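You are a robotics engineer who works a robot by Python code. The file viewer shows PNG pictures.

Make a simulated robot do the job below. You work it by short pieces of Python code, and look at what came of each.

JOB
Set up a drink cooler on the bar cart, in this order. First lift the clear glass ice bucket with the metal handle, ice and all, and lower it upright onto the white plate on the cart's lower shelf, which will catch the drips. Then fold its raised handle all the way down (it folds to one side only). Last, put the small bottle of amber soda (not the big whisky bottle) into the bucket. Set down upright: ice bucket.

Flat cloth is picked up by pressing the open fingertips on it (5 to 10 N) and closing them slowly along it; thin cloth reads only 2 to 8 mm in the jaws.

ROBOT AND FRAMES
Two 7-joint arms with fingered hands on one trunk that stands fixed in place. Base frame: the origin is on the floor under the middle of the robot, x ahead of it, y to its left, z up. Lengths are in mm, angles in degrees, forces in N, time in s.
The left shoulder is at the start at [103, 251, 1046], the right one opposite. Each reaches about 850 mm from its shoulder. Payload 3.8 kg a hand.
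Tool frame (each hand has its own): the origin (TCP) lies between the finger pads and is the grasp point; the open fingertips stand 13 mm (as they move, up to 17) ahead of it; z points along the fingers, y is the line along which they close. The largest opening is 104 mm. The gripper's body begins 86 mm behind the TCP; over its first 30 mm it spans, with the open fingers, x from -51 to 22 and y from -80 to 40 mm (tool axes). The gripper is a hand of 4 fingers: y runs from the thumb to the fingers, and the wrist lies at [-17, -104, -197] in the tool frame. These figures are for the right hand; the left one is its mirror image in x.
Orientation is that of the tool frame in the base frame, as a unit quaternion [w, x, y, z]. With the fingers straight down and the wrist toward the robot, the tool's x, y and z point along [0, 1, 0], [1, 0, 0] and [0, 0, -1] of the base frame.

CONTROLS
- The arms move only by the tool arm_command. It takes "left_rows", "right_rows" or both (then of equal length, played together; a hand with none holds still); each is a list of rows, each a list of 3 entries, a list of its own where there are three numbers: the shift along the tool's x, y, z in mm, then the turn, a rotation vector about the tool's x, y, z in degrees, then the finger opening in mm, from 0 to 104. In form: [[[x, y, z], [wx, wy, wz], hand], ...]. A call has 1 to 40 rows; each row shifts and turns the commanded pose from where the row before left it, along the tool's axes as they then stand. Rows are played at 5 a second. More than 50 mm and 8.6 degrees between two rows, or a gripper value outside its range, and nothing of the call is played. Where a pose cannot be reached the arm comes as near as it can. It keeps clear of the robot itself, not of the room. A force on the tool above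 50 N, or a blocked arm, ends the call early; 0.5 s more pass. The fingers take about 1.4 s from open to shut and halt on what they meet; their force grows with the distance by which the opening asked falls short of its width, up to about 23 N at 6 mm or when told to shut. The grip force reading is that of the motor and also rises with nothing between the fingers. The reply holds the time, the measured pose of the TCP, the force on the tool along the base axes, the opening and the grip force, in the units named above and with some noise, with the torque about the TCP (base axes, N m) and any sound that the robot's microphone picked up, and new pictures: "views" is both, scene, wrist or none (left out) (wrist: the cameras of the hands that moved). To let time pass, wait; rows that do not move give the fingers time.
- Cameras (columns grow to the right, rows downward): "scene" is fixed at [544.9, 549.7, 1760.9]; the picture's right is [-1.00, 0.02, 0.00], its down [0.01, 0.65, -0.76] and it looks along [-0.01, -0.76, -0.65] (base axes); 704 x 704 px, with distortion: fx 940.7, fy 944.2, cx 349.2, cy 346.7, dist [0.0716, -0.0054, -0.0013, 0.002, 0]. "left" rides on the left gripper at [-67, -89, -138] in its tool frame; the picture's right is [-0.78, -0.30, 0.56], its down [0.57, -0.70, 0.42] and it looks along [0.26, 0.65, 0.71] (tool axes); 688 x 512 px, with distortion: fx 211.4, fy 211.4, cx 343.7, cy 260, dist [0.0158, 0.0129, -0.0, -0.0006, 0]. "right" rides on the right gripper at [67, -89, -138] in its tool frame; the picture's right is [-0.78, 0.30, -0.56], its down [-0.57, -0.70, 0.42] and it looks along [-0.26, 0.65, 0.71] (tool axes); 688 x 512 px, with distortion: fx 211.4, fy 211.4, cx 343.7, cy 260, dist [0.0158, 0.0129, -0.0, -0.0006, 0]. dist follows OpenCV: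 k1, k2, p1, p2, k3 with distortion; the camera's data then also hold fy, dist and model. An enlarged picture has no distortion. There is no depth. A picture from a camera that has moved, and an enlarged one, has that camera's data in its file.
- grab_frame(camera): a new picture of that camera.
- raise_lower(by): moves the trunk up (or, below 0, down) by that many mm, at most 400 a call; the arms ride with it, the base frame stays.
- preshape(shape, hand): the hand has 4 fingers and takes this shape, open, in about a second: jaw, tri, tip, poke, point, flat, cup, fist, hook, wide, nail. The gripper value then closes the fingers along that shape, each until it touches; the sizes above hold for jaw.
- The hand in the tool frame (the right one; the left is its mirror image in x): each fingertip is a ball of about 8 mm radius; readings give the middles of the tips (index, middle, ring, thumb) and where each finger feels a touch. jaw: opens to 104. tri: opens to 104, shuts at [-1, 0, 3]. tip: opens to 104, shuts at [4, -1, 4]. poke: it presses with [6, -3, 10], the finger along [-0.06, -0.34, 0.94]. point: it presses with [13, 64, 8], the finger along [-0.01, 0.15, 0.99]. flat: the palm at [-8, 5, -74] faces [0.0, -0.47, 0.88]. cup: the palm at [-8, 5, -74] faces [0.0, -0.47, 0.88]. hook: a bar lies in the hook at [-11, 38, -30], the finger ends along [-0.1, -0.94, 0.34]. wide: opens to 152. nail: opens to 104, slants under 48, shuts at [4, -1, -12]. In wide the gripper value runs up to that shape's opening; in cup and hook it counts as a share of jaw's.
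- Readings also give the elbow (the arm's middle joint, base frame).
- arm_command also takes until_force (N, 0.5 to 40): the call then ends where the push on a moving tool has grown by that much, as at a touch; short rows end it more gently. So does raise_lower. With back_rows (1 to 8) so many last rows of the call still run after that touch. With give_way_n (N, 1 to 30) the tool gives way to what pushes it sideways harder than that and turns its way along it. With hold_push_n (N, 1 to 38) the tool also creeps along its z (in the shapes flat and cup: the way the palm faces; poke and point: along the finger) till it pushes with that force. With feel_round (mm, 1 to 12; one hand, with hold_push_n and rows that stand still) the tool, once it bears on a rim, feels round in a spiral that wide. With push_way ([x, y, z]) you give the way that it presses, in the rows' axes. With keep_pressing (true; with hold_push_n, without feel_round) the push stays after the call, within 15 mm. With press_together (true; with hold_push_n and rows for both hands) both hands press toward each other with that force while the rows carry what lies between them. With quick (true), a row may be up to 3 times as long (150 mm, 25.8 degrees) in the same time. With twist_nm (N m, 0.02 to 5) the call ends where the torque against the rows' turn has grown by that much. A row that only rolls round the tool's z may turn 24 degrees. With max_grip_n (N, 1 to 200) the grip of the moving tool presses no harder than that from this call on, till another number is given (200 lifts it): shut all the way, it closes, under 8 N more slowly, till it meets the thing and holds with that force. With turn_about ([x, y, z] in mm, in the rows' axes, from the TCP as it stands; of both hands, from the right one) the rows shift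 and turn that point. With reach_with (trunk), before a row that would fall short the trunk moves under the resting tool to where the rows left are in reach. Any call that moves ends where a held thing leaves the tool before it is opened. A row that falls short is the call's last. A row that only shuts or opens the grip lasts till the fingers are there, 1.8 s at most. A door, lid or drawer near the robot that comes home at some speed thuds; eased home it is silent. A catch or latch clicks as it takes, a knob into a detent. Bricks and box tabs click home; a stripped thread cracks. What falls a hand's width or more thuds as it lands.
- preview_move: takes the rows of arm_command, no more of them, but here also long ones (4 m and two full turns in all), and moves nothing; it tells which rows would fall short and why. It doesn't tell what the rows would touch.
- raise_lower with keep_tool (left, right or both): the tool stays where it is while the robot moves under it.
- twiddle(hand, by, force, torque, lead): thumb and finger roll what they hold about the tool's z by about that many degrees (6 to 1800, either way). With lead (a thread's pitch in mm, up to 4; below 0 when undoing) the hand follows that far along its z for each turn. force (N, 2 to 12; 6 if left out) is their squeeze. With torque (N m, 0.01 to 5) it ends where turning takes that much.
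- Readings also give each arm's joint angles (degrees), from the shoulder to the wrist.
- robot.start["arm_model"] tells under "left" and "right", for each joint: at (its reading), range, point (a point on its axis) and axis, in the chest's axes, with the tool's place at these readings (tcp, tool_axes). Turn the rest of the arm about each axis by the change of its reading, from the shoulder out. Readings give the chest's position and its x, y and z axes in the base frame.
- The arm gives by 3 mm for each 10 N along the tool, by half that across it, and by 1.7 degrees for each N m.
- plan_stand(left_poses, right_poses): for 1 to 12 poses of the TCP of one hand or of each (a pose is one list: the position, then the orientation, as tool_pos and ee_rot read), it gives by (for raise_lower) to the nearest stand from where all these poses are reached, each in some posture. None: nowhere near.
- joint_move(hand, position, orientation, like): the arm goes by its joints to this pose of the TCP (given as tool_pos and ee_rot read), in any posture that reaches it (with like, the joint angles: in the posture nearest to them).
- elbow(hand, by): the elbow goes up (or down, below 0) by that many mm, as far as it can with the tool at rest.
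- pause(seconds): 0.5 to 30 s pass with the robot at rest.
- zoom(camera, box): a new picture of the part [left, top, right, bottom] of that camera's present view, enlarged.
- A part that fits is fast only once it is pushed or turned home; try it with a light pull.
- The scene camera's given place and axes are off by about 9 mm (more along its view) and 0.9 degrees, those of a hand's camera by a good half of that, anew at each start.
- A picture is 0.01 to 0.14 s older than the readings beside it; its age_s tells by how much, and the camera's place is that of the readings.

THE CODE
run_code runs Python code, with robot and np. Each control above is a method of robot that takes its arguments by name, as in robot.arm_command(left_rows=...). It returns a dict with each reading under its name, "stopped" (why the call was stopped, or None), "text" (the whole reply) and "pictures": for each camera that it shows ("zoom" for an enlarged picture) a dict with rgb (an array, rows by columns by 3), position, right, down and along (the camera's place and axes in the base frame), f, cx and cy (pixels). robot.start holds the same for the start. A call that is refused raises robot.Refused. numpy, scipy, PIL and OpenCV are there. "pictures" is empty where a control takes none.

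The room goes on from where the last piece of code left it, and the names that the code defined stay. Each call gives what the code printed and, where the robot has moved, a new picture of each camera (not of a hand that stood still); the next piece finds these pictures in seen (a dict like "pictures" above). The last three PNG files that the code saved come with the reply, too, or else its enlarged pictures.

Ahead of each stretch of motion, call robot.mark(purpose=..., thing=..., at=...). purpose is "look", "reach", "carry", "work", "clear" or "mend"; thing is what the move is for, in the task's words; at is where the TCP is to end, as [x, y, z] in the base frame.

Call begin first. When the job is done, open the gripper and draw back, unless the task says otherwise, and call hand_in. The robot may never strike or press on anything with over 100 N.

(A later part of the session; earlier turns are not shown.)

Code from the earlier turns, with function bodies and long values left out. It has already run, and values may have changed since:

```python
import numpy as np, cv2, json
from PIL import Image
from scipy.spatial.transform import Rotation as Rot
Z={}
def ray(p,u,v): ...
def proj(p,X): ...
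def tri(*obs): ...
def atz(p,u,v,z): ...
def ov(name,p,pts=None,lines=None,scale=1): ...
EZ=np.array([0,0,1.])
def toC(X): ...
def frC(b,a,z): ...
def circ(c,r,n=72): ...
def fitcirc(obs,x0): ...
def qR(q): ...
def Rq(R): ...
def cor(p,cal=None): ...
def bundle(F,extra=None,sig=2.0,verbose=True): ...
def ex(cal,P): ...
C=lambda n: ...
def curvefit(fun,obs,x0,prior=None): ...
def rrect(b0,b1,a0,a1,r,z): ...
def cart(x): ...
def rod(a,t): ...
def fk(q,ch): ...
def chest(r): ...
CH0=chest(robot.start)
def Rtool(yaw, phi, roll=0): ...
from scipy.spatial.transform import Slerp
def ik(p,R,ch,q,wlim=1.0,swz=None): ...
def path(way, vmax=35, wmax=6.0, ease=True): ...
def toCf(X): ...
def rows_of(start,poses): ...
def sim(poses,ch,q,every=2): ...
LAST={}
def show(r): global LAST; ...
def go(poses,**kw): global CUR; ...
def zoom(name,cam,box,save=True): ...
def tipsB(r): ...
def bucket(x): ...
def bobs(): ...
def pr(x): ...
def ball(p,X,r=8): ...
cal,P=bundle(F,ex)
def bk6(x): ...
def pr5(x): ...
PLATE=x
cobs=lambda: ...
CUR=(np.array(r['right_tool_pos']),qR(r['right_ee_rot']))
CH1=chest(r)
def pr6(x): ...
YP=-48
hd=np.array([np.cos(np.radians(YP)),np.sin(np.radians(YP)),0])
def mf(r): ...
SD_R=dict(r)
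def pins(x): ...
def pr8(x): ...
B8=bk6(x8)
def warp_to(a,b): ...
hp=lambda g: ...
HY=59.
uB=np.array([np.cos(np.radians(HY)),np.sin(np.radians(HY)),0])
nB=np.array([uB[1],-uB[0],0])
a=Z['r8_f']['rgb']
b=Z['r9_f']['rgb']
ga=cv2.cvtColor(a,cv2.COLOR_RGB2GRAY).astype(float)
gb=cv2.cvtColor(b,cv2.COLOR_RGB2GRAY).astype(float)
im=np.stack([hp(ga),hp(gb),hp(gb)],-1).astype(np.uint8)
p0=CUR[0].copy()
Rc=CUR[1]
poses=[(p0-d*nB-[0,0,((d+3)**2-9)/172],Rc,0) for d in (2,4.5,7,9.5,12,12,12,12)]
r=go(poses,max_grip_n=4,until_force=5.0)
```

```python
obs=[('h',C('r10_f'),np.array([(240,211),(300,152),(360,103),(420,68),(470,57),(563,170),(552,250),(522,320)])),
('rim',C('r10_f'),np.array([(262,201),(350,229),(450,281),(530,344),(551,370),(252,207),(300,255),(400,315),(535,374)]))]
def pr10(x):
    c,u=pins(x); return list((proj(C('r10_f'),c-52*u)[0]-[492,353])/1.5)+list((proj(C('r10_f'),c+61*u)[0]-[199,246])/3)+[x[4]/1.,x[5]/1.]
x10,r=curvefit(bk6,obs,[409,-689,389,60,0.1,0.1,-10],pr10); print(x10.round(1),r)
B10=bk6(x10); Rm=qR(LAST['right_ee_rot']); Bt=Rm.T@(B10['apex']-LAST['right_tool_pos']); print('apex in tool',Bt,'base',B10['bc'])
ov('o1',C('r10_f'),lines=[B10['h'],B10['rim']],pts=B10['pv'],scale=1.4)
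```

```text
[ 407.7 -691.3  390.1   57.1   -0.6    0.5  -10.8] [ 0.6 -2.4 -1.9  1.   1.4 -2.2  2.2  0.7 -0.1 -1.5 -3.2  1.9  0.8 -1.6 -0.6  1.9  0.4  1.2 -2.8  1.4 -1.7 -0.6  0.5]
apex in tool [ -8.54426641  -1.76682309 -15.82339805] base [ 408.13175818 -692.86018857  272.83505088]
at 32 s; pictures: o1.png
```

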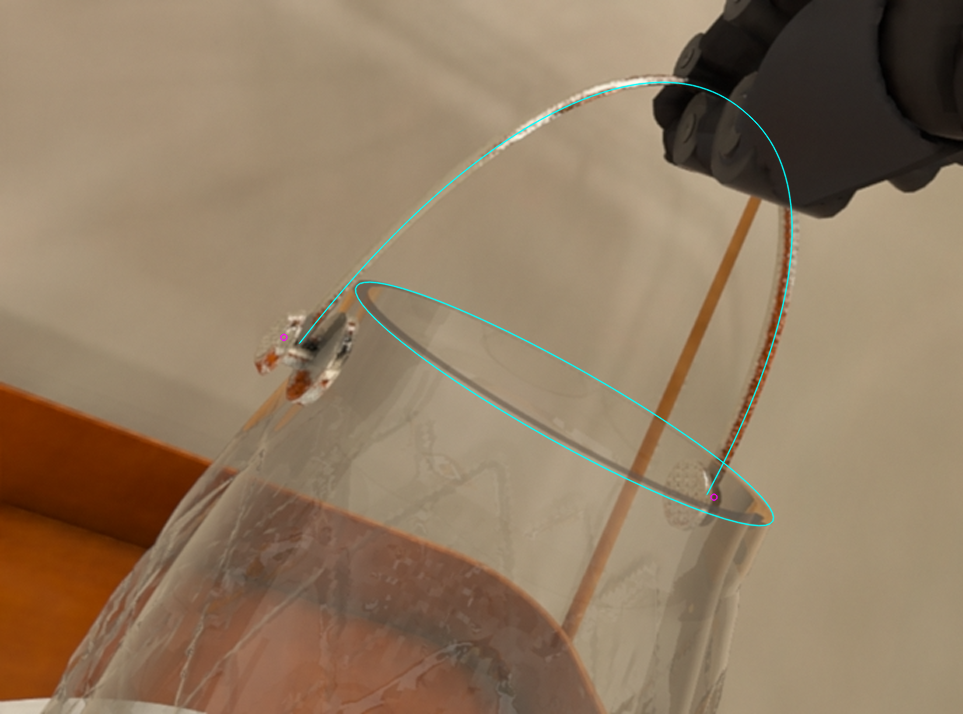

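```python
HY=57.3; uB=np.array([np.cos(np.radians(HY)),np.sin(np.radians(HY)),0]); nB=np.array([uB[1],-uB[0],0])
PIV=np.array([408.3,-690.0,389.5])
def rad(th): return np.cos(np.radians(th))*EZ-np.sin(np.radians(th))*nB
p0=CUR[0].copy(); Rc=CUR[1]; th0=11
def arcp(th,inb): return p0+86.4*(rad(th)-rad(th0))-inb*rad(th)
ths=np.arange(14,69,3.)
poses=[(arcp(t,min(1.5,(t-th0)*0.15)),Rc,0) for t in ths]; poses+=[poses[-1]]*2
robot.mark(purpose='work',thing='handle of the ice bucket',at=poses[-1][0].tolist())
r=go(poses,until_force=4.5); mf(r)
zoom('r11_f','right',[80,232,440,512])
```

```text
stopped: None
time_s 36.6
right_tool_pos [358.4, -653.6, 418.3]
right_contact_force [0.6, -0.7, -0.7]
right_moment [0.0, -0.05, 0.0]
right_opening 0.0
right_gripper_force 2.9
right_fingertips [[7.0, -2.6, 1.4], [-11.1, 0.2, 3.3], [-30.0, -6.3, -59.9], [-1.3, -6.3, 2.0]]
right_joint angles [-4.3, 13.4, 30.9, 71.5, 38.8, 60.8, -4.2]
right_elbow [50.7, -343.1, 562.8]
chest position [182.3, -1.0, 846.8]
C [ 124.5 -292.2  418.3]
>> right_touch: [[6.5, -3.8, -16.7], -, -, [1.5, -6.4, -16.7]]
err [-0.   2.3 -3.3] [-0.2 -0.1  0. ]
['right_mean force: [0.3, -1.08, -0.82]', 'right_touch: [[6.5, -3.8, -16.7], -, -, [1.5, -6.4, -16.7]]']
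at 37 s; pictures: scene, right, r11_f.png
```

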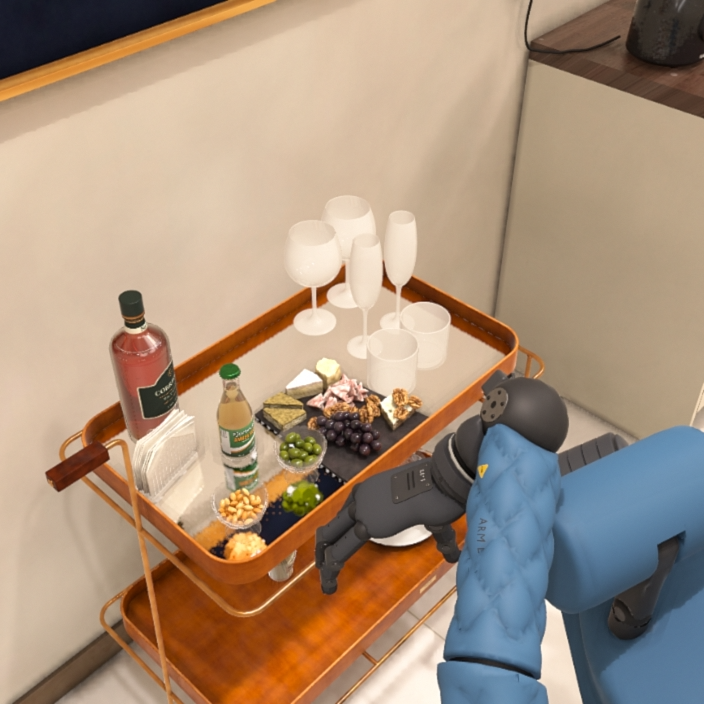

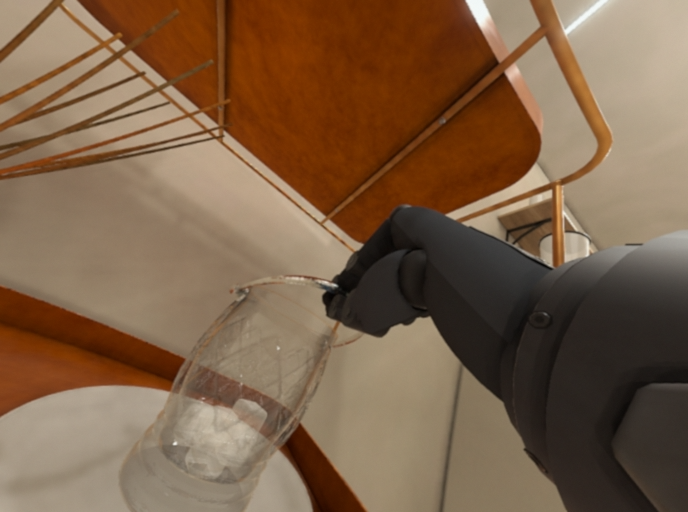

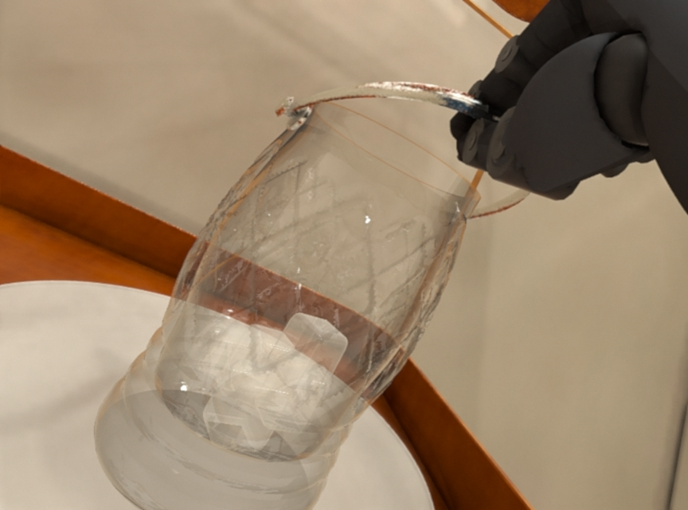

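```python
obs=[('h',C('r11_f'),np.array([(310,101),(350,90),(400,90),(450,101),(480,111),(520,200),(495,210),(474,217)])),
('rim',C('r11_f'),np.array([(350,111),(400,137),(450,170),(360,140),(420,180)])),
('base',C('r11_f'),np.array([(95,430),(110,480),(135,505),(322,495)]))]
def pr11(x):
    c,u=pins(x); return list((proj(C('r11_f'),c+61*u)[0]-[283,105])/1.5)+[x[4]/1.,x[5]/1.]
x11,r=curvefit(bk6,obs,[409,-689,389,58,0.1,0.1,-68],pr11); print(x11.round(1),r)
B11=bk6(x11); Rm=qR(LAST['right_ee_rot']); Bt=Rm.T@(B11['apex']-LAST['right_tool_pos']); print('apex in tool',Bt,'base',B11['bc'])
pc=x11[:3]
ov('o1',C('r11_f'),lines=[B11['h'],B11['rim'],B11['base']]+[circ(pc+[0,0,dz],58) for dz in (-30,-55)]+[circ(PLATE[:3],PLATE[3])],pts=B11['pv'],scale=1.5)
t=tipsB(LAST)
for th in (70,80,90,100,110):
    d=86.4*(rad(th)-rad(-x11[6])); print(th,[(round(float(np.hypot(*(k+d-pc)[:2])),1),round(float((k+d-pc)[2]),1)) for k in t[[0,1,3]]])
zoom('r11_i','right',[130,370,320,512])
```

```text
[ 403.5 -684.3  389.5   57.    -2.     0.6  -69.9] [-1.7  0.9  0.7 -1.  -0.3 -1.1 -1.1  1.3  0.6  0.5 -1.1 -3.1  1.5 -0.1 -0.8  0.4 -0.6  0.2 -0.  -2.   0.6]
apex in tool [ -7.99430245  -8.14542724 -25.1316487 ] base [ 406.19390491 -687.56766451  272.3061397 ]
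70 [(52.6, 25.8), (55.3, 28.1), (54.5, 22.1)]
80 [(56.5, 11.3), (59.2, 13.6), (58.4, 7.6)]
90 [(57.8, -3.7), (60.5, -1.4), (59.7, -7.5)]
100 [(56.5, -18.7), (59.2, -16.4), (58.4, -22.5)]
110 [(52.6, -33.3), (55.3, -31.0), (54.5, -37.0)]
at 37 s; pictures: o1.png, r11_i.png
```

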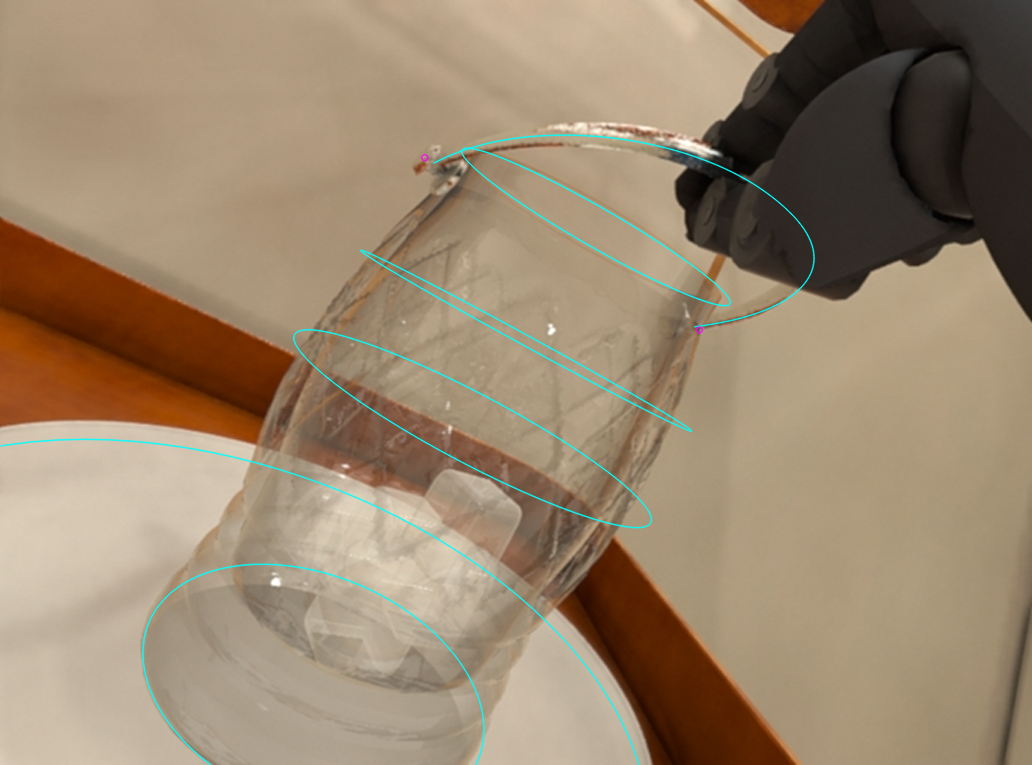

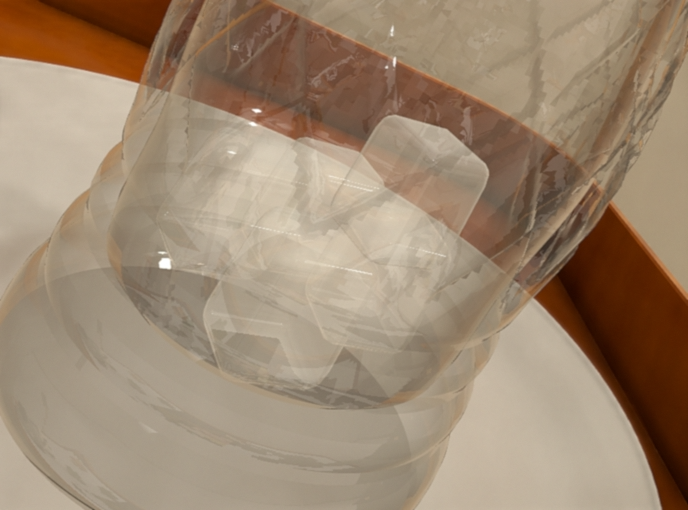

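```python
p0=CUR[0].copy(); Rc=CUR[1]
P1=p0-11*nB-[0,0,9]
robot.mark(purpose='work',thing='handle of the ice bucket',at=(P1-[0,0,45]).tolist())
r=go([(p0-1*nB,Rc,8),(p0-5*nB-[0,0,2],Rc,14),(p0-9*nB-[0,0,6],Rc,14),(P1,Rc,14)]); mf(r)
R2=Rtool(YP,70); sl=Slerp([0,1],Rot.from_matrix([Rc,R2]))
hs=np.arange(3,49,3.)
poses=[(P1-[0,0,h],sl(h/48).as_matrix(),14) for h in hs]
r=go(poses,until_force=2.2); mf(r)
zoom('r12_f','right',[100,182,460,462])
```

```text
stopped: None
time_s 38.6
right_tool_pos [349.8, -647.5, 410.5]
right_contact_force [0.4, -0.7, -0.4]
right_moment [0.0, 0.01, -0.01]
right_opening 17.5
right_gripper_force 0.1
right_fingertips [[7.7, 14.7, 3.6], [-11.2, 14.8, 4.4], [-30.5, -7.1, -54.5], [-0.1, -17.3, 3.4]]
right_joint angles [-4.5, 12.8, 30.4, 69.7, 38.2, 62.9, -3.3]
right_elbow [50.0, -336.5, 565.5]
chest position [182.3, -0.9, 846.8]
C [ 114.1 -293.9  410.5]
err [ 0.6  2.5 -2.1] [-0.2 -0.1  0. ]
[]
stopped: None
time_s 42.2
right_tool_pos [349.8, -647.9, 362.8]
right_contact_force [0.4, -0.1, -0.4]
right_moment [-0.02, 0.0, 0.0]
right_opening 17.5
right_gripper_force 0.1
right_fingertips [[7.7, 14.7, 3.6], [-11.2, 14.8, 4.4], [-30.5, -7.1, -54.5], [-0.1, -17.3, 3.4]]
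right_joint angles [-1.2, 14.0, 28.1, 61.0, 37.6, 62.2, -1.1]
right_elbow [65.3, -340.0, 557.6]
chest position [182.3, -0.9, 846.8]
C [ 114.3 -294.2  362.8]
err [ 0.6  2.1 -1.8] [-0.1 -0.2 -0.1]
[]
at 42 s; pictures: scene, right, r12_f.png
```

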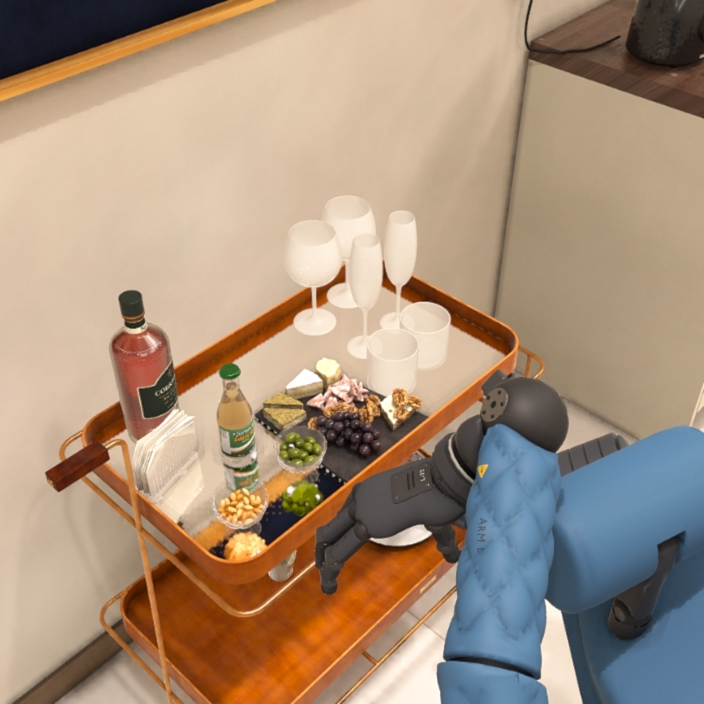

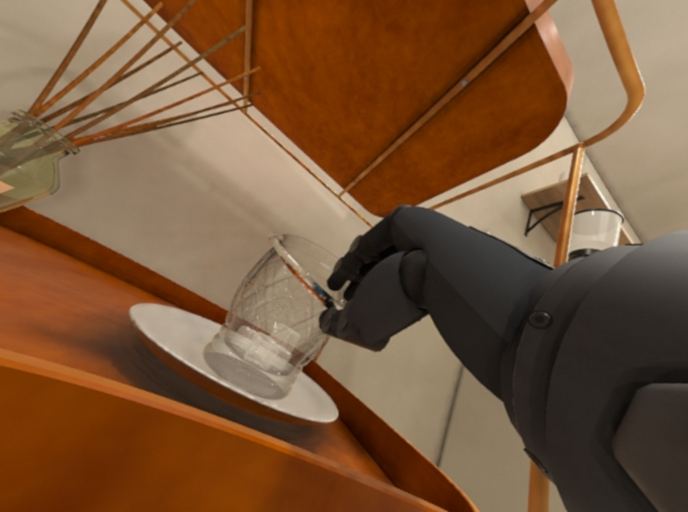

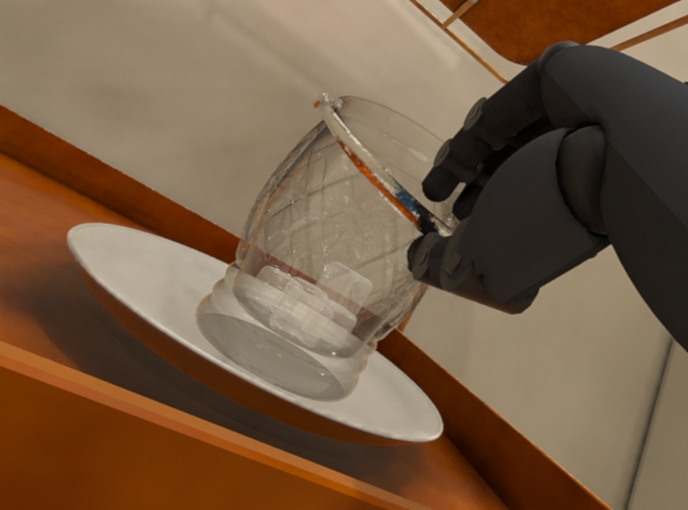

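```python
z=zoom('r12_g','right',[250,220,380,350],save=False)
p=C('r12_g'); p['rgb']=(255*(p['rgb']/255.)**0.7).astype(np.uint8); t=tipsB(LAST)
Image.fromarray(p['rgb']).save('o2.png')
obs=[('h',C('r12_f'),np.array([(335,125),(360,159),(395,195),(425,222)])),
('rim',C('r12_f'),np.array([(345,96),(390,108),(440,140)])),
('base',C('r12_f'),np.array([(196,320),(215,353),(270,386),(320,401),(352,392)]))]
def pr12(x):
    c,u=pins(x); return list((proj(C('r12_f'),c+61*u)[0]-[321,101])/1.5)+[x[4]/.3,x[5]/.3,(x[3]-57.3)/2]
x12,r=curvefit(bk6,obs,[409,-689,389,58,0.1,0.1,-110],pr12); print(x12.round(1),r)
B12=bk6(x12); Rm=qR(LAST['right_ee_rot']); Bt=Rm.T@(B12['apex']-LAST['right_tool_pos']); print('apex in tool',Bt,'base',B12['bc'])
ov('o1',C('r12_f'),lines=[B12['h'],B12['rim'],B12['base'],circ(PLATE[:3],PLATE[3])],pts=B12['pv'],scale=1.5)
print([l for l in LAST['text'].split('\n') if 'touch' in l])
```

```text
[ 405.2 -684.5  385.8   57.8   -0.2    0.2 -114.2] [ 0.3 -0.8  0.   0.4  0.9  1.1 -0.9  2.2 -3.1 -1.1  2.9  0.8 -1.2 -0.6 -0.5  0.5  0.3]
apex in tool [ -4.9276749  -15.75324005  -6.43880792] base [ 405.30358551 -684.95176883  268.46283398]
[]
at 42 s; pictures: o2.png, o1.png
```

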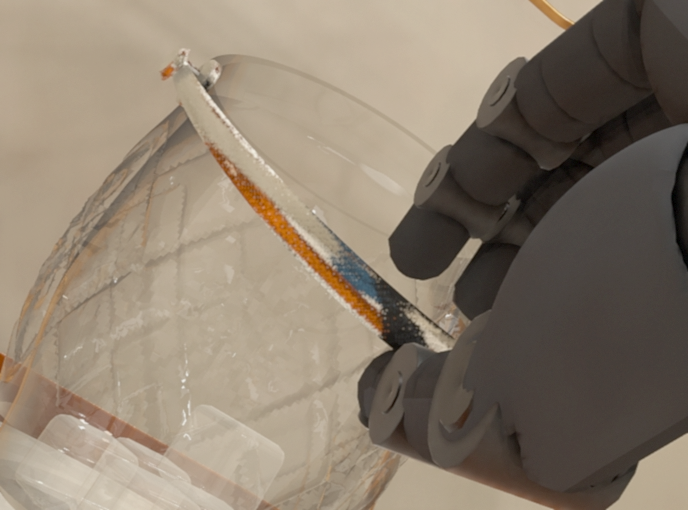

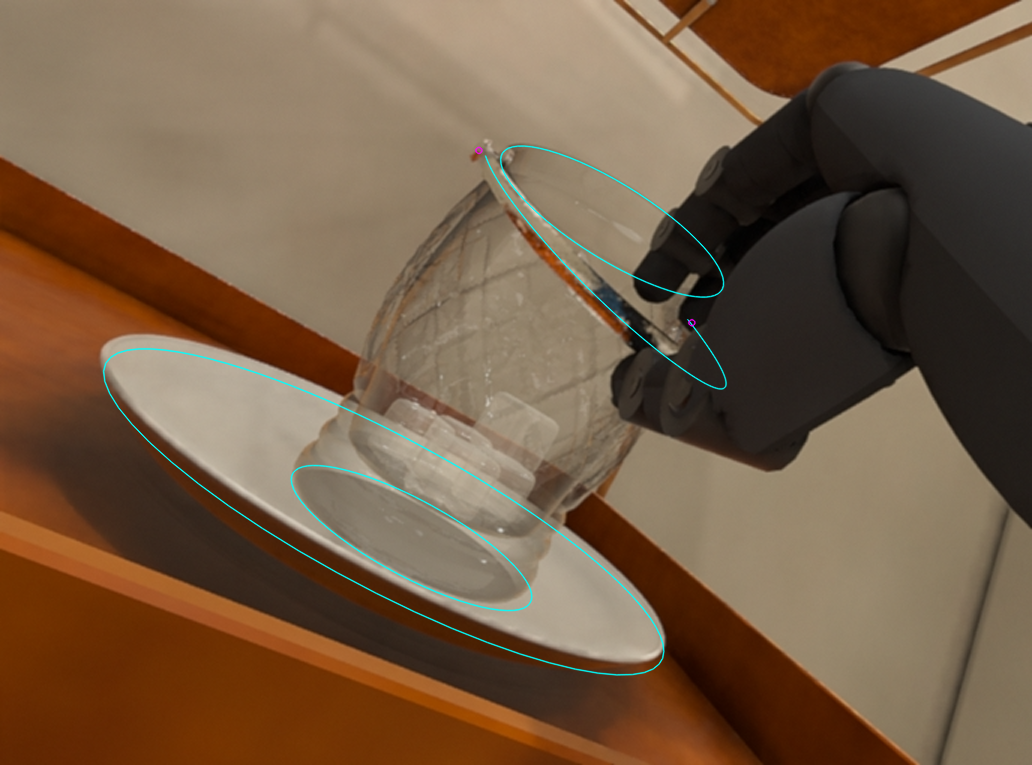

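```python
t=tipsB(LAST); pc=np.array([407.5,-688.,389.])
print([(round(float(np.hypot(*(k-pc)[:2])),1),round(float((k-pc)[2]),1)) for k in t[[0,1,3]]])
p0=CUR[0].copy(); Rc=CUR[1]
poses=[(p0-[0,0,h]-min(6,0.6*h)*nB,Rc,14) for h in np.arange(2,21,2.)]; poses+=[poses[-1]]*2
robot.mark(purpose='work',thing='handle of the ice bucket',at=poses[-1][0].tolist())
r=go(poses,until_force=2.0); mf(r)
z=zoom('r13_g','right',[230,180,400,350],save=False)
p=C('r13_g'); p['rgb']=(255*(p['rgb']/255.)**0.7).astype(np.uint8)
Image.fromarray(p['rgb']).save('o2.png')
```

```text
[(60.6, -13.6), (65.3, -13.8), (72.9, -43.6)]
stopped: None
time_s 44.8
right_tool_pos [344.2, -645.3, 339.7]
right_contact_force [0.3, -0.3, 0.3]
right_moment [0.0, 0.0, 0.03]
right_opening 15.5
right_gripper_force 0.0
right_fingertips [[7.7, 14.7, 3.6], [-11.2, 14.8, 4.4], [-30.5, -7.1, -54.5], [-0.6, -15.7, 2.7]]
right_joint angles [2.0, 14.7, 26.6, 53.0, 36.4, 66.6, 1.4]
right_elbow [82.5, -345.7, 550.8]
chest position [182.3, -0.9, 846.8]
C [ 108.5 -296.3  339.7]
err [ 0.1  1.4 -4.9] [ 0.  -0.1 -0.1]
['right_mean force: [-0.17, -0.32, 0.15]']
at 45 s; pictures: scene, right, o2.png
```

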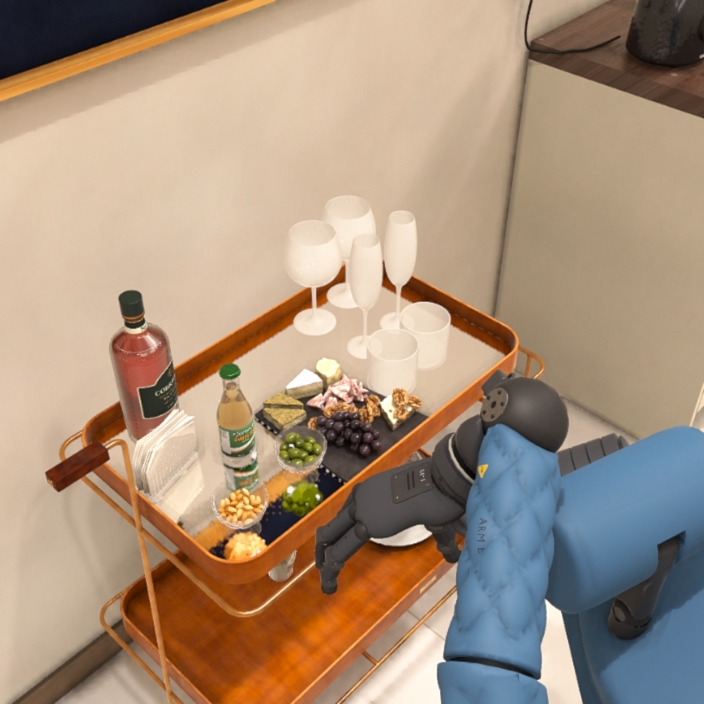

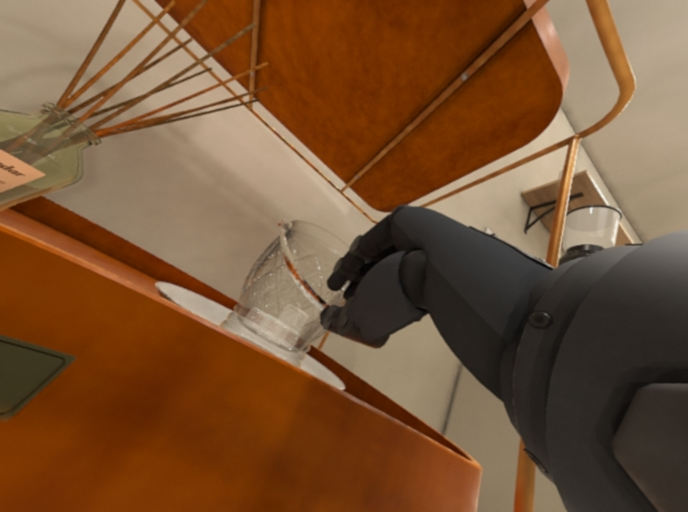

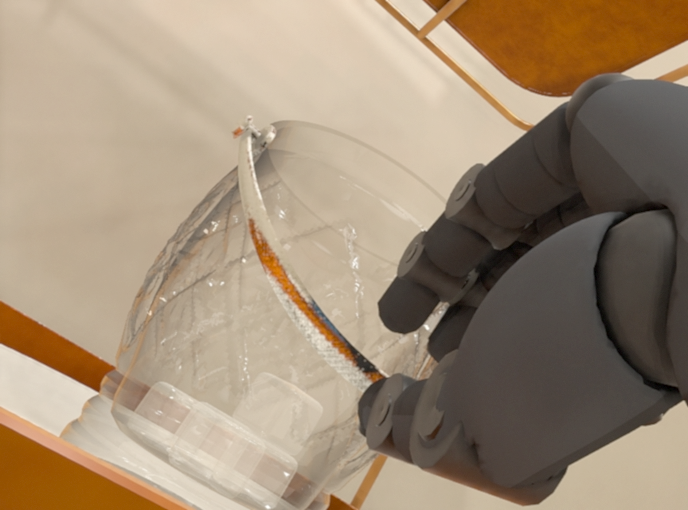

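```python
p0=CUR[0].copy(); Rc=CUR[1]
w=[(p0,Rc,14),(p0-22*hd+[0,0,4],Rc,18),(frC(35,-280,420),Rtool(-38,72,15),30)]
ps=path(w,vmax=25,wmax=6,ease=2)
robot.mark(purpose='clear',thing='handle of the ice bucket',at=w[-1][0].tolist())
r=go(ps,max_grip_n=200); mf(r)
```

```text
stopped: None
time_s 46.7
right_tool_pos [303.8, -580.2, 415.6]
right_contact_force [-0.5, -0.1, -0.6]
right_moment [0.0, -0.02, 0.02]
right_opening 30.8
right_gripper_force 0.1
right_fingertips [[9.0, 23.3, 4.4], [-10.7, 23.2, 4.1], [-30.5, -7.1, -54.5], [-0.4, -23.0, 3.0]]
right_joint angles [-18.7, 8.9, 23.3, 84.2, 46.8, 63.0, 4.3]
right_elbow [-15.7, -313.6, 608.1]
chest position [182.0, -0.8, 847.1]
C [  33.9 -278.9  415.6]
err [ 0.   1.5 -4.4] [ 0.2  0.2 -0.2]
[]
at 47 s; pictures: scene, right
```

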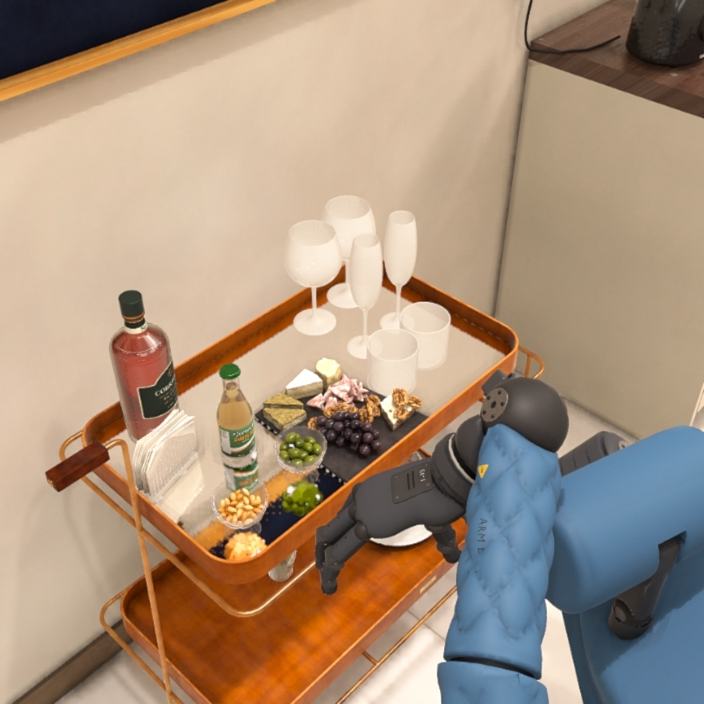

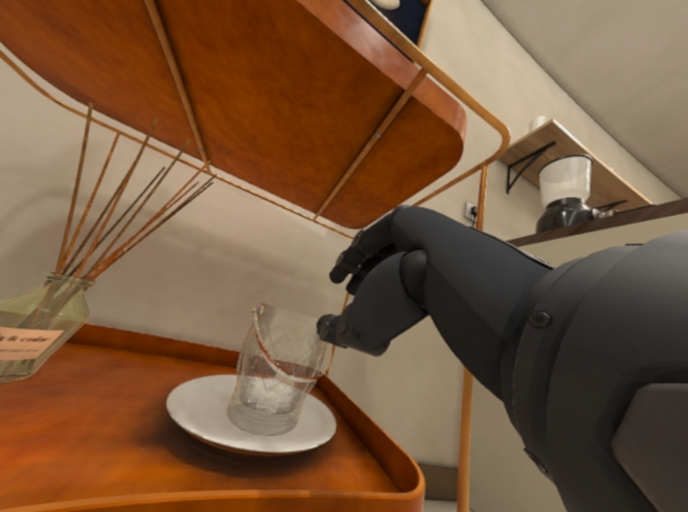

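```python
zoom('r14_f','right',[155,285,355,465]); zoom('r14_i','right',[215,345,325,445])
zoom('s14_b','scene',[170,350,310,490])
```

```text
at 47 s; pictures: r14_f.png, r14_i.png, s14_b.png
```

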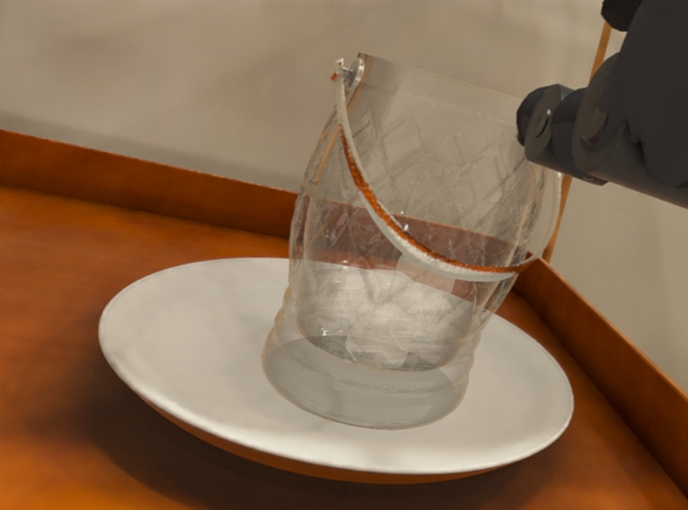

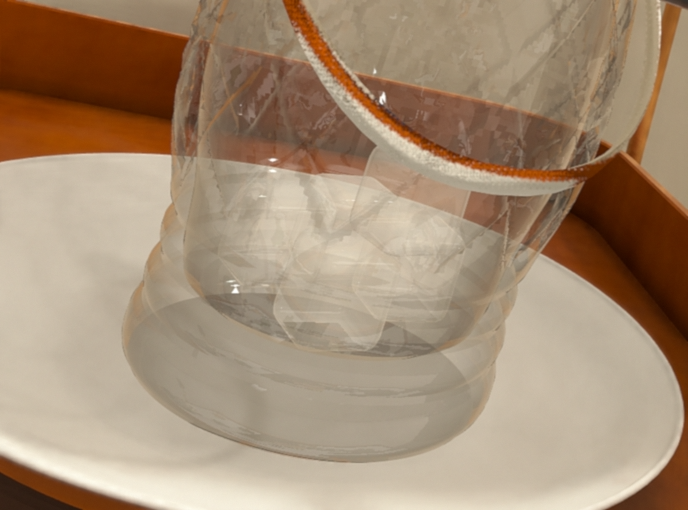

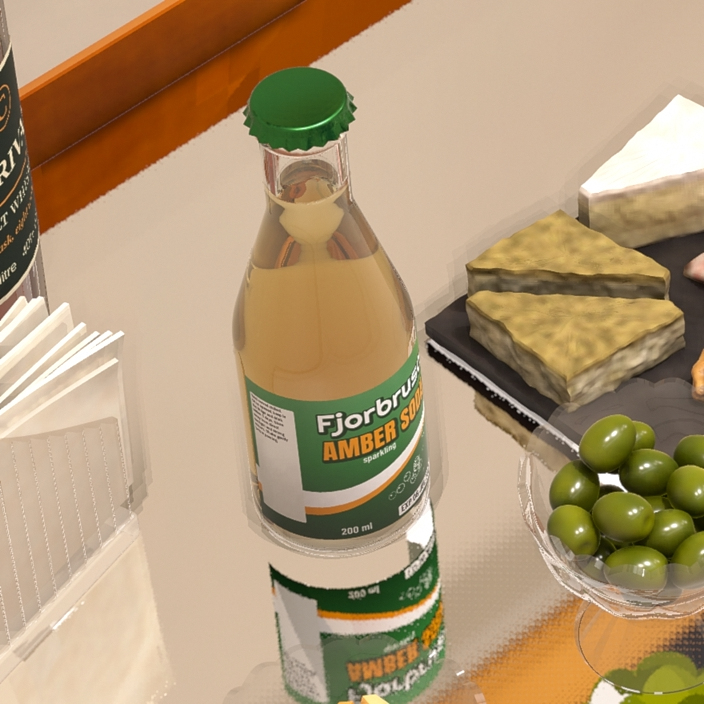

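```python
obs=[('h',C('r14_f'),np.array([(342,100),(350,160),(380,218),(420,255),(470,273),(520,269),(550,238),(559,190)])),
('rim',C('r14_f'),np.array([(362,53),(440,73),(510,95)])),
('base',C('r14_f'),np.array([(262,360),(290,400),(350,424),(410,429),(460,405)]))]
def pr14(x):
    c,u=pins(x); return list((proj(C('r14_f'),c+61*u)[0]-[337,70])/1.5)+[x[4]/1,x[5]/1]
x14,r=curvefit(bk6,obs,[409,-689,389,58,0.1,0.1,-130],pr14); print(x14.round(1),r)
B14=bk6(x14); print('base',B14['bc'],'apex',B14['apex'],np.hypot(*(B14['apex']-x14[:3])[:2]))
pobs=[('p',C('r14_f'),np.array([(99,330),(130,285),(220,259),(140,398),(250,448),(400,473),(500,465),(573,405),(540,345)])),
      ('p',C('r12_f'),np.array([(67,237),(90,223),(170,237),(443,425),(420,441),(400,365)]))]
xp,r=curvefit(lambda x:{'p':circ(x[:3],x[3])},pobs,[416,-689,280,100],lambda x:[(x[3]-100)*3]); print('plate',xp.round(1),r)
fobs=[('p',C('r14_i'),np.array([(188,275),(230,322),(320,352),(420,355),(470,333)])),('p',C('r11_i'),np.array([(108,255),(140,320),(230,380),(340,408),(420,392)]))]
xf,r=curvefit(lambda x:{'p':circ([x14[0],x14[1],x[0]],x[1])},fobs[:1],[292,38]); print('floor',xf.round(1),r)
print('upper cube',tri((C('r14_i'),420,195),(C('r11_i'),415,182),(C('r12_f'),343,290),(C('r13_g'),278,415)))
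ov('o1',C('r14_f'),lines=[B14['h'],B14['rim'],B14['base'],circ(xp[:3],xp[3]),circ([x14[0],x14[1],xf[0]],xf[1])],pts=B14['pv'],scale=1.5)
CAP=P['cap'].copy()
prof=[(0,13.5),(6.5,15.5),(10,13.5),(18,12),(30,12),(45,16),(60,22),(80,26),(150,26),(160,25)]
ov('o2',C('s14_b'),lines=[circ(CAP-[0,0,d],r_) for d,r_ in prof],scale=1.3)
ov('o3',C('r2_b'),lines=[circ(CAP-[0,0,d],r_) for d,r_ in prof[:7]],scale=1.3)
```

```text
[ 405.4 -685.6  389.1   56.3   -0.2   -0.6 -131.7] [ 1.1 -1.  -0.9  0.1  1.5 -1.  -1.3  1.4  0.1  1.7  0.8  2.  -0.3 -0.9 -0.8  2.9 -0.1 -1.5 -0.2 -0.6]
base [ 406.36275041 -684.66262381  271.8065286 ] apex [ 352.17363912 -649.39604687  331.45408422] 64.32908958595313
plate [ 417.2 -686.7  281.1  100.2] [ 2.5  0.4 -2.  -1.6  0.7  1.2  0.   0.7 -0.6 -2.4  1.3 -2.6  1.2 -3.3 -2.8  0.6]
floor [286.3  35. ] [-5.3 -3.5  0.4  4.5  5.1]
upper cube (array([ 396.8, -693.8,  310.5]), [0.2, 0.7, 1.7, 1.2])
at 47 s; pictures: o1.png, o2.png, o3.png
```

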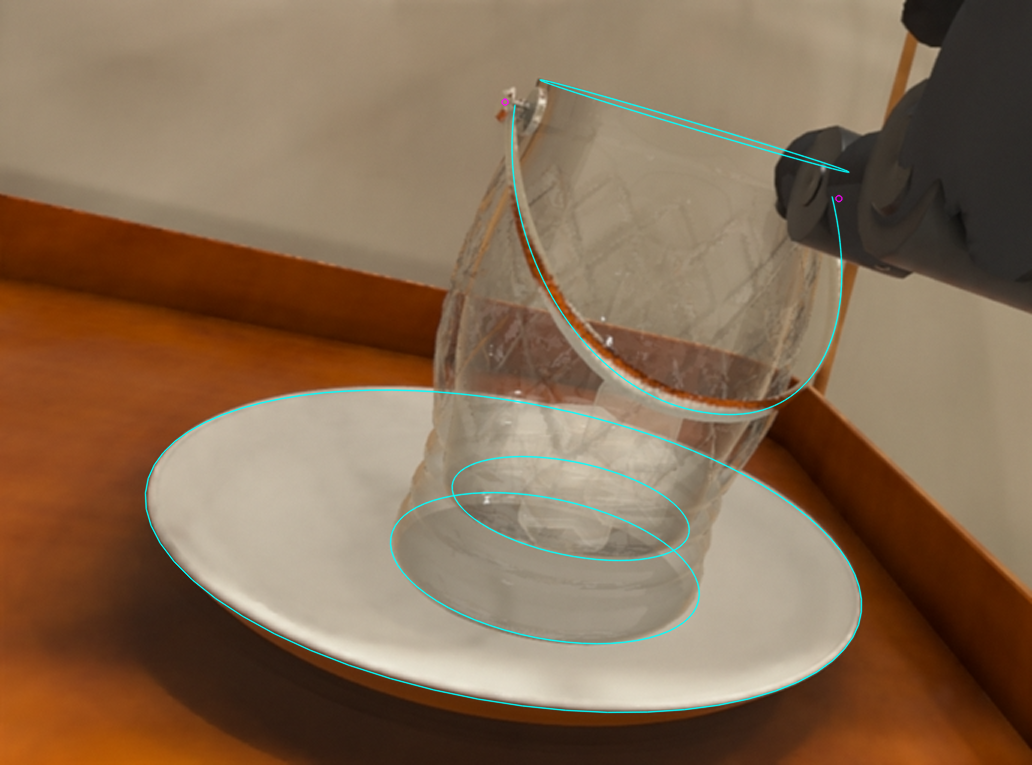

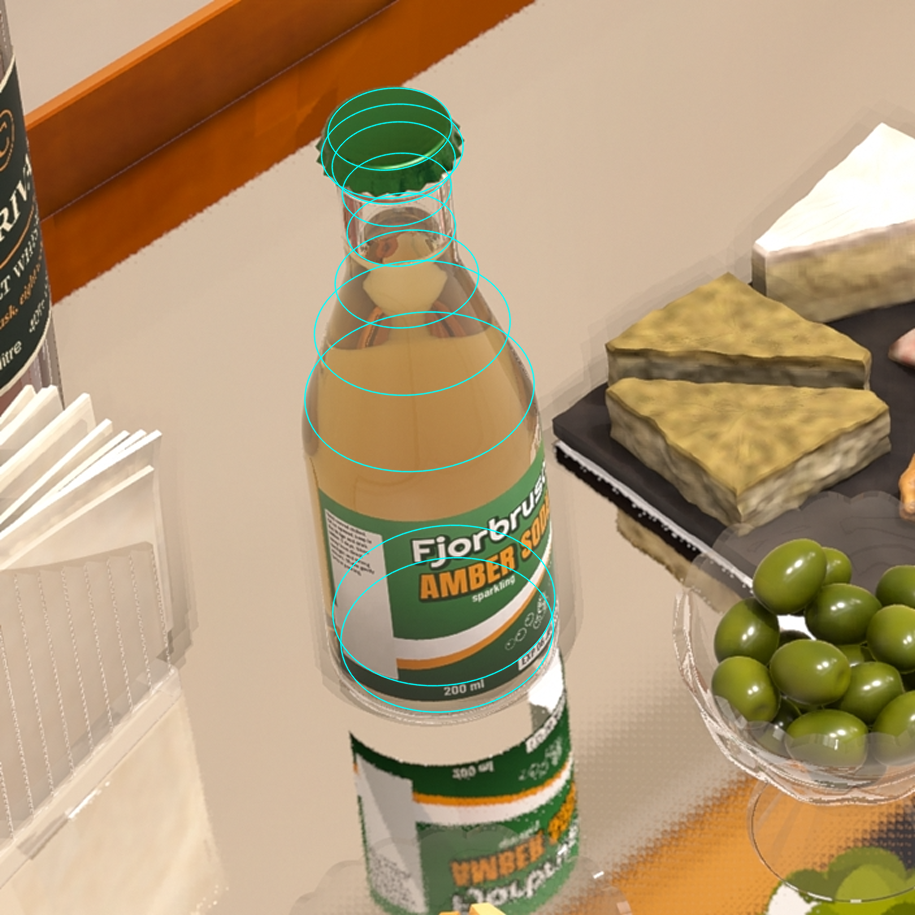

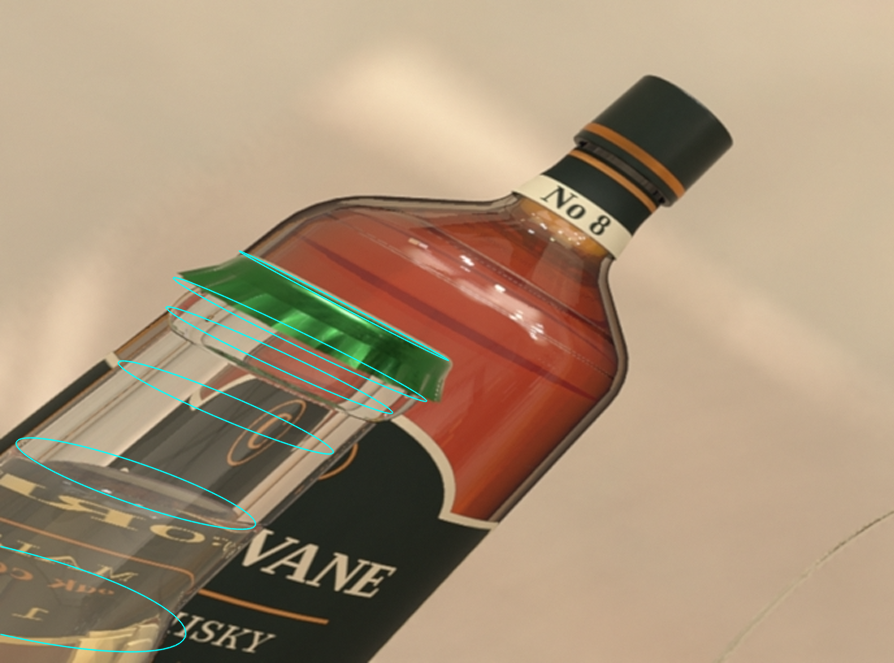

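```python
BKC=np.array([405.7,-685.5,0])
RS=lambda yaw,phi=90:Rtool(yaw,phi,90)
qn=np.array(LAST['right_joint angles'])
wA=[(CUR[0],CUR[1],30),(frC(-45,-130,490),Rtool(-5,80,50),44),(frC(-90,70,590),RS(30),56)]
psA=path(wA,vmax=40,wmax=8,ease=2); q=sim(psA,CH1,qn,3); print(len(psA))
print(robot.preview_move(right_rows=rows_of(CUR,psA))['text'])
q,e=ik(wA[-1][0]+[0,0,200],wA[-1][1],CH0,q); print('raised',q.round(),e)
YB=-10; Rb=RS(YB); NECK=CAP-[0,0,21]; GB=NECK-2*Rb[:,2]; PB=GB-65*Rb[:,2]+[0,0,5]
wB=[(wA[-1][0]+[0,0,200],RS(30),56),(frC(-60,90,850),RS(32),56),(frC(60,40,860),RS(10),56),(PB,Rb,56)]
psB=path(wB,vmax=38,wmax=7); q=sim(psB,CH0,q,2)
q,e=ik(GB,Rb,CH0,q); print('grasp',q.round(),e,toC(fk(q,CH0)[2][3]))
wC=[(GB,Rb,0),(GB+[0,0,70],Rb,0),(frC(170,78,926),RS(-3),0),(frC(50,115,926),RS(22),0),(frC(-50,150,890),RS(40),0),(frC(-85,120,765),RS(35),0)]
psC=path(wC,vmax=32,wmax=6,ease=3); q=sim(psC,CH0,q,2)
q,e=ik(wC[-1][0]-[0,0,200],wC[-1][1],CH1,q); print('lowered',q.round(),e)
wD=[(wC[-1][0]-[0,0,200],RS(35),0),(frC(-30,-70,558),RS(18),0),(frC(80,-220,556),RS(-5),0),(BKC+[0,0,556],RS(-15),0)]
psD=path(wD,vmax=32,wmax=6,ease=3); q=sim(psD,CH1,q,2)
q,e=ik(BKC+[0,0,440],RS(-15),CH1,q); print('in',q.round(),e,toC(fk(q,CH1)[2][3]))
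```

```text
0 tcpC [  30. -274.  423.] q [-19.   9.  23.  85.  47.  63.   6.] err 0.0 elb [ -19. -312.  609.] wrC [-188. -292.  384.]
3 tcpC [ -15. -199.  457.] q [-28.   8.  15. 100.  48.  61.  16.] err 0.0 elb [ -51. -304.  641.] wrC [-229. -252.  420.]
6 tcpC [ -50. -113.  498.] q [-32.  11.   5. 113.  49.  57.  25.] err 0.0 elb [ -64. -313.  660.] wrC [-252. -201.  459.]
9 tcpC [-75. -23. 542.] q [-34.  14.  -1. 128.  56.  41.  27.] err 0.0 elb [ -67. -326.  671.] wrC [-258. -150.  522.]
12 tcpC [-89.  62. 586.] q [-28.  11.  -4. 138.  70.  21.  23.] err 0.0 elb [ -50. -309.  641.] wrC [-244.  -98.  570.]
13 tcpC [-90.  70. 590.] q [-27.  10.  -4. 139.  72.  18.  22.] err 0.0 elb [ -48. -303.  636.] wrC [-242.  -93.  573.]
14
every row is in reach
right fingertips at the last pose, as now bent (base frame): [[479.0, -263.0, 596.0], [479.0, -263.0, 576.0], [414.0, -266.0, 557.0], [455.0, -223.0, 587.0]]
raised [-20.  22. -11. 132. 109.  30.  -9.] 0.03188706580734362
0 tcpC [-88.  74. 799.] q [-19.  23. -12. 134. 113.  32. -12.] err 0.0 elb [ -30. -372.  778.] wrC [-239.  -90.  782.]
2 tcpC [-62.  90. 849.] q [-10.  33. -13. 139. 132.  41. -23.] err 0.0 elb [  23. -421.  783.] wrC [-208.  -78.  833.]
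4 tcpC [ -4.  65. 858.] q [ -6.  32.  -9. 137. 133.  49. -24.] err 0.0 elb [  40. -416.  776.] wrC [-180.  -71.  841.]
6 tcpC [ 66.  40. 860.] q [  0.  30.  -6. 130. 134.  55. -24.] err 0.0 elb [  72. -410.  767.] wrC [-134.  -57.  843.]
8 tcpC [133.  37. 848.] q [ 12.  24.  -6. 116. 128.  60. -24.] err 0.0 elb [ 129. -381.  751.] wrC [-84. -13. 832.]
10 tcpC [164.  36. 839.] q [ 18.  22.  -6. 108. 124.  62. -22.] err 0.0 elb [ 159. -366.  749.] wrC [-56.   9. 822.]
grasp [ 29.  20.  -8.  93. 123.  57. -19.] 0.003718049006185731 [-185.7 -184.   762.1]
0 tcpC [218.  74. 840.] q [ 29.  20.  -8.  94. 124.  58. -20.] err 0.0 elb [ 217. -358.  763.] wrC [ -3.  47. 824.]
2 tcpC [218.  74. 886.] q [ 32.  21.  -6.  99. 129.  61. -29.] err 0.0 elb [ 228. -362.  769.] wrC [ -3.  46. 869.]
4 tcpC [185.  76. 924.] q [ 29.  23.  -6. 111. 137.  63. -37.] err 0.0 elb [ 216. -373.  768.] wrC [-33.  29. 907.]
6 tcpC [126.  88. 926.] q [ 21.  26.  -6. 123. 145.  61. -40.] err 0.0 elb [ 175. -390.  763.] wrC [-79.   0. 909.]
8 tcpC [ 69. 108. 926.] q [ 16.  31.  -9. 131. 152.  57. -40.] err 0.0 elb [ 148. -413.  770.] wrC [-113.  -19.  909.]
10 tcpC [  8. 131. 919.] q [ 12.  35. -14. 136. 154.  54. -37.] err 0.0 elb [ 129. -431.  779.] wrC [-147.  -29.  903.]
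12 tcpC [-46. 150. 894.] q [  8.  39. -19. 137. 150.  46. -32.] err 0.0 elb [ 111. -443.  786.] wrC [-171.  -34.  877.]
14 tcpC [-71. 146. 851.] q [  1.  34. -22. 134. 137.  42. -26.] err 0.0 elb [  77. -420.  772.] wrC [-199.  -36.  834.]
16 tcpC [-84. 130. 790.] q [ -7.  27. -20. 127. 118.  33. -14.] err 0.0 elb [  29. -386.  762.] wrC [-218.  -48.  774.]
18 tcpC [-85. 120. 765.] q [-10.  25. -18. 123. 109.  30.  -6.] err 0.0 elb [  14. -375.  762.] wrC [-222.  -56.  748.]
lowered [-12.  28. -19. 132.  90.  35.  10.] 0.011759571559918108
0 tcpC [-84. 115. 565.] q [-13.  29. -19. 132.  89.  35.  11.] err 0.0 elb [  27. -396.  609.] wrC [-223.  -60.  548.]
2 tcpC [-77.  73. 563.] q [-20.  32. -15. 133.  84.  40.  19.] err 0.0 elb [   8. -414.  636.] wrC [-226.  -93.  546.]
4 tcpC [-61.  11. 560.] q [-29.  36.  -9. 132.  80.  47.  29.] err 0.0 elb [ -12. -434.  677.] wrC [-225. -140.  544.]
6 tcpC [-40. -47. 558.] q [-37.  38.  -2. 131.  79.  52.  38.] err 0.0 elb [ -25. -446.  711.] wrC [-217. -182.  542.]
8 tcpC [ -14. -103.  557.] q [-43.  37.   5. 128.  81.  55.  43.] err 0.0 elb [ -36. -447.  732.] wrC [-206. -215.  541.]
10 tcpC [  22. -157.  556.] q [-45.  36.  12. 125.  87.  56.  46.] err 0.0 elb [ -43. -443.  739.] wrC [-184. -242.  540.]
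12 tcpC [  64. -205.  556.] q [-43.  35.  18. 121.  94.  55.  46.] err 0.0 elb [ -42. -440.  734.] wrC [-151. -262.  539.]
14 tcpC [ 111. -244.  556.] q [-40.  36.  23. 116. 102.  52.  44.] err 0.0 elb [ -31. -447.  722.] wrC [-109. -277.  539.]
16 tcpC [ 161. -272.  556.] q [-35.  39.  26. 109. 110.  50.  42.] err 0.0 elb [  -9. -462.  709.] wrC [ -61. -287.  539.]
18 tcpC [ 180. -281.  556.] q [-32.  40.  27. 106. 112.  50.  40.] err 0.0 elb [   1. -467.  702.] wrC [ -42. -289.  539.]
in [-14.  38.   9.  81.  95.  52.  57.] 0.016432088852791155 [-236.6 -367.5  636.4]
at 47 s; pictures: scene
```

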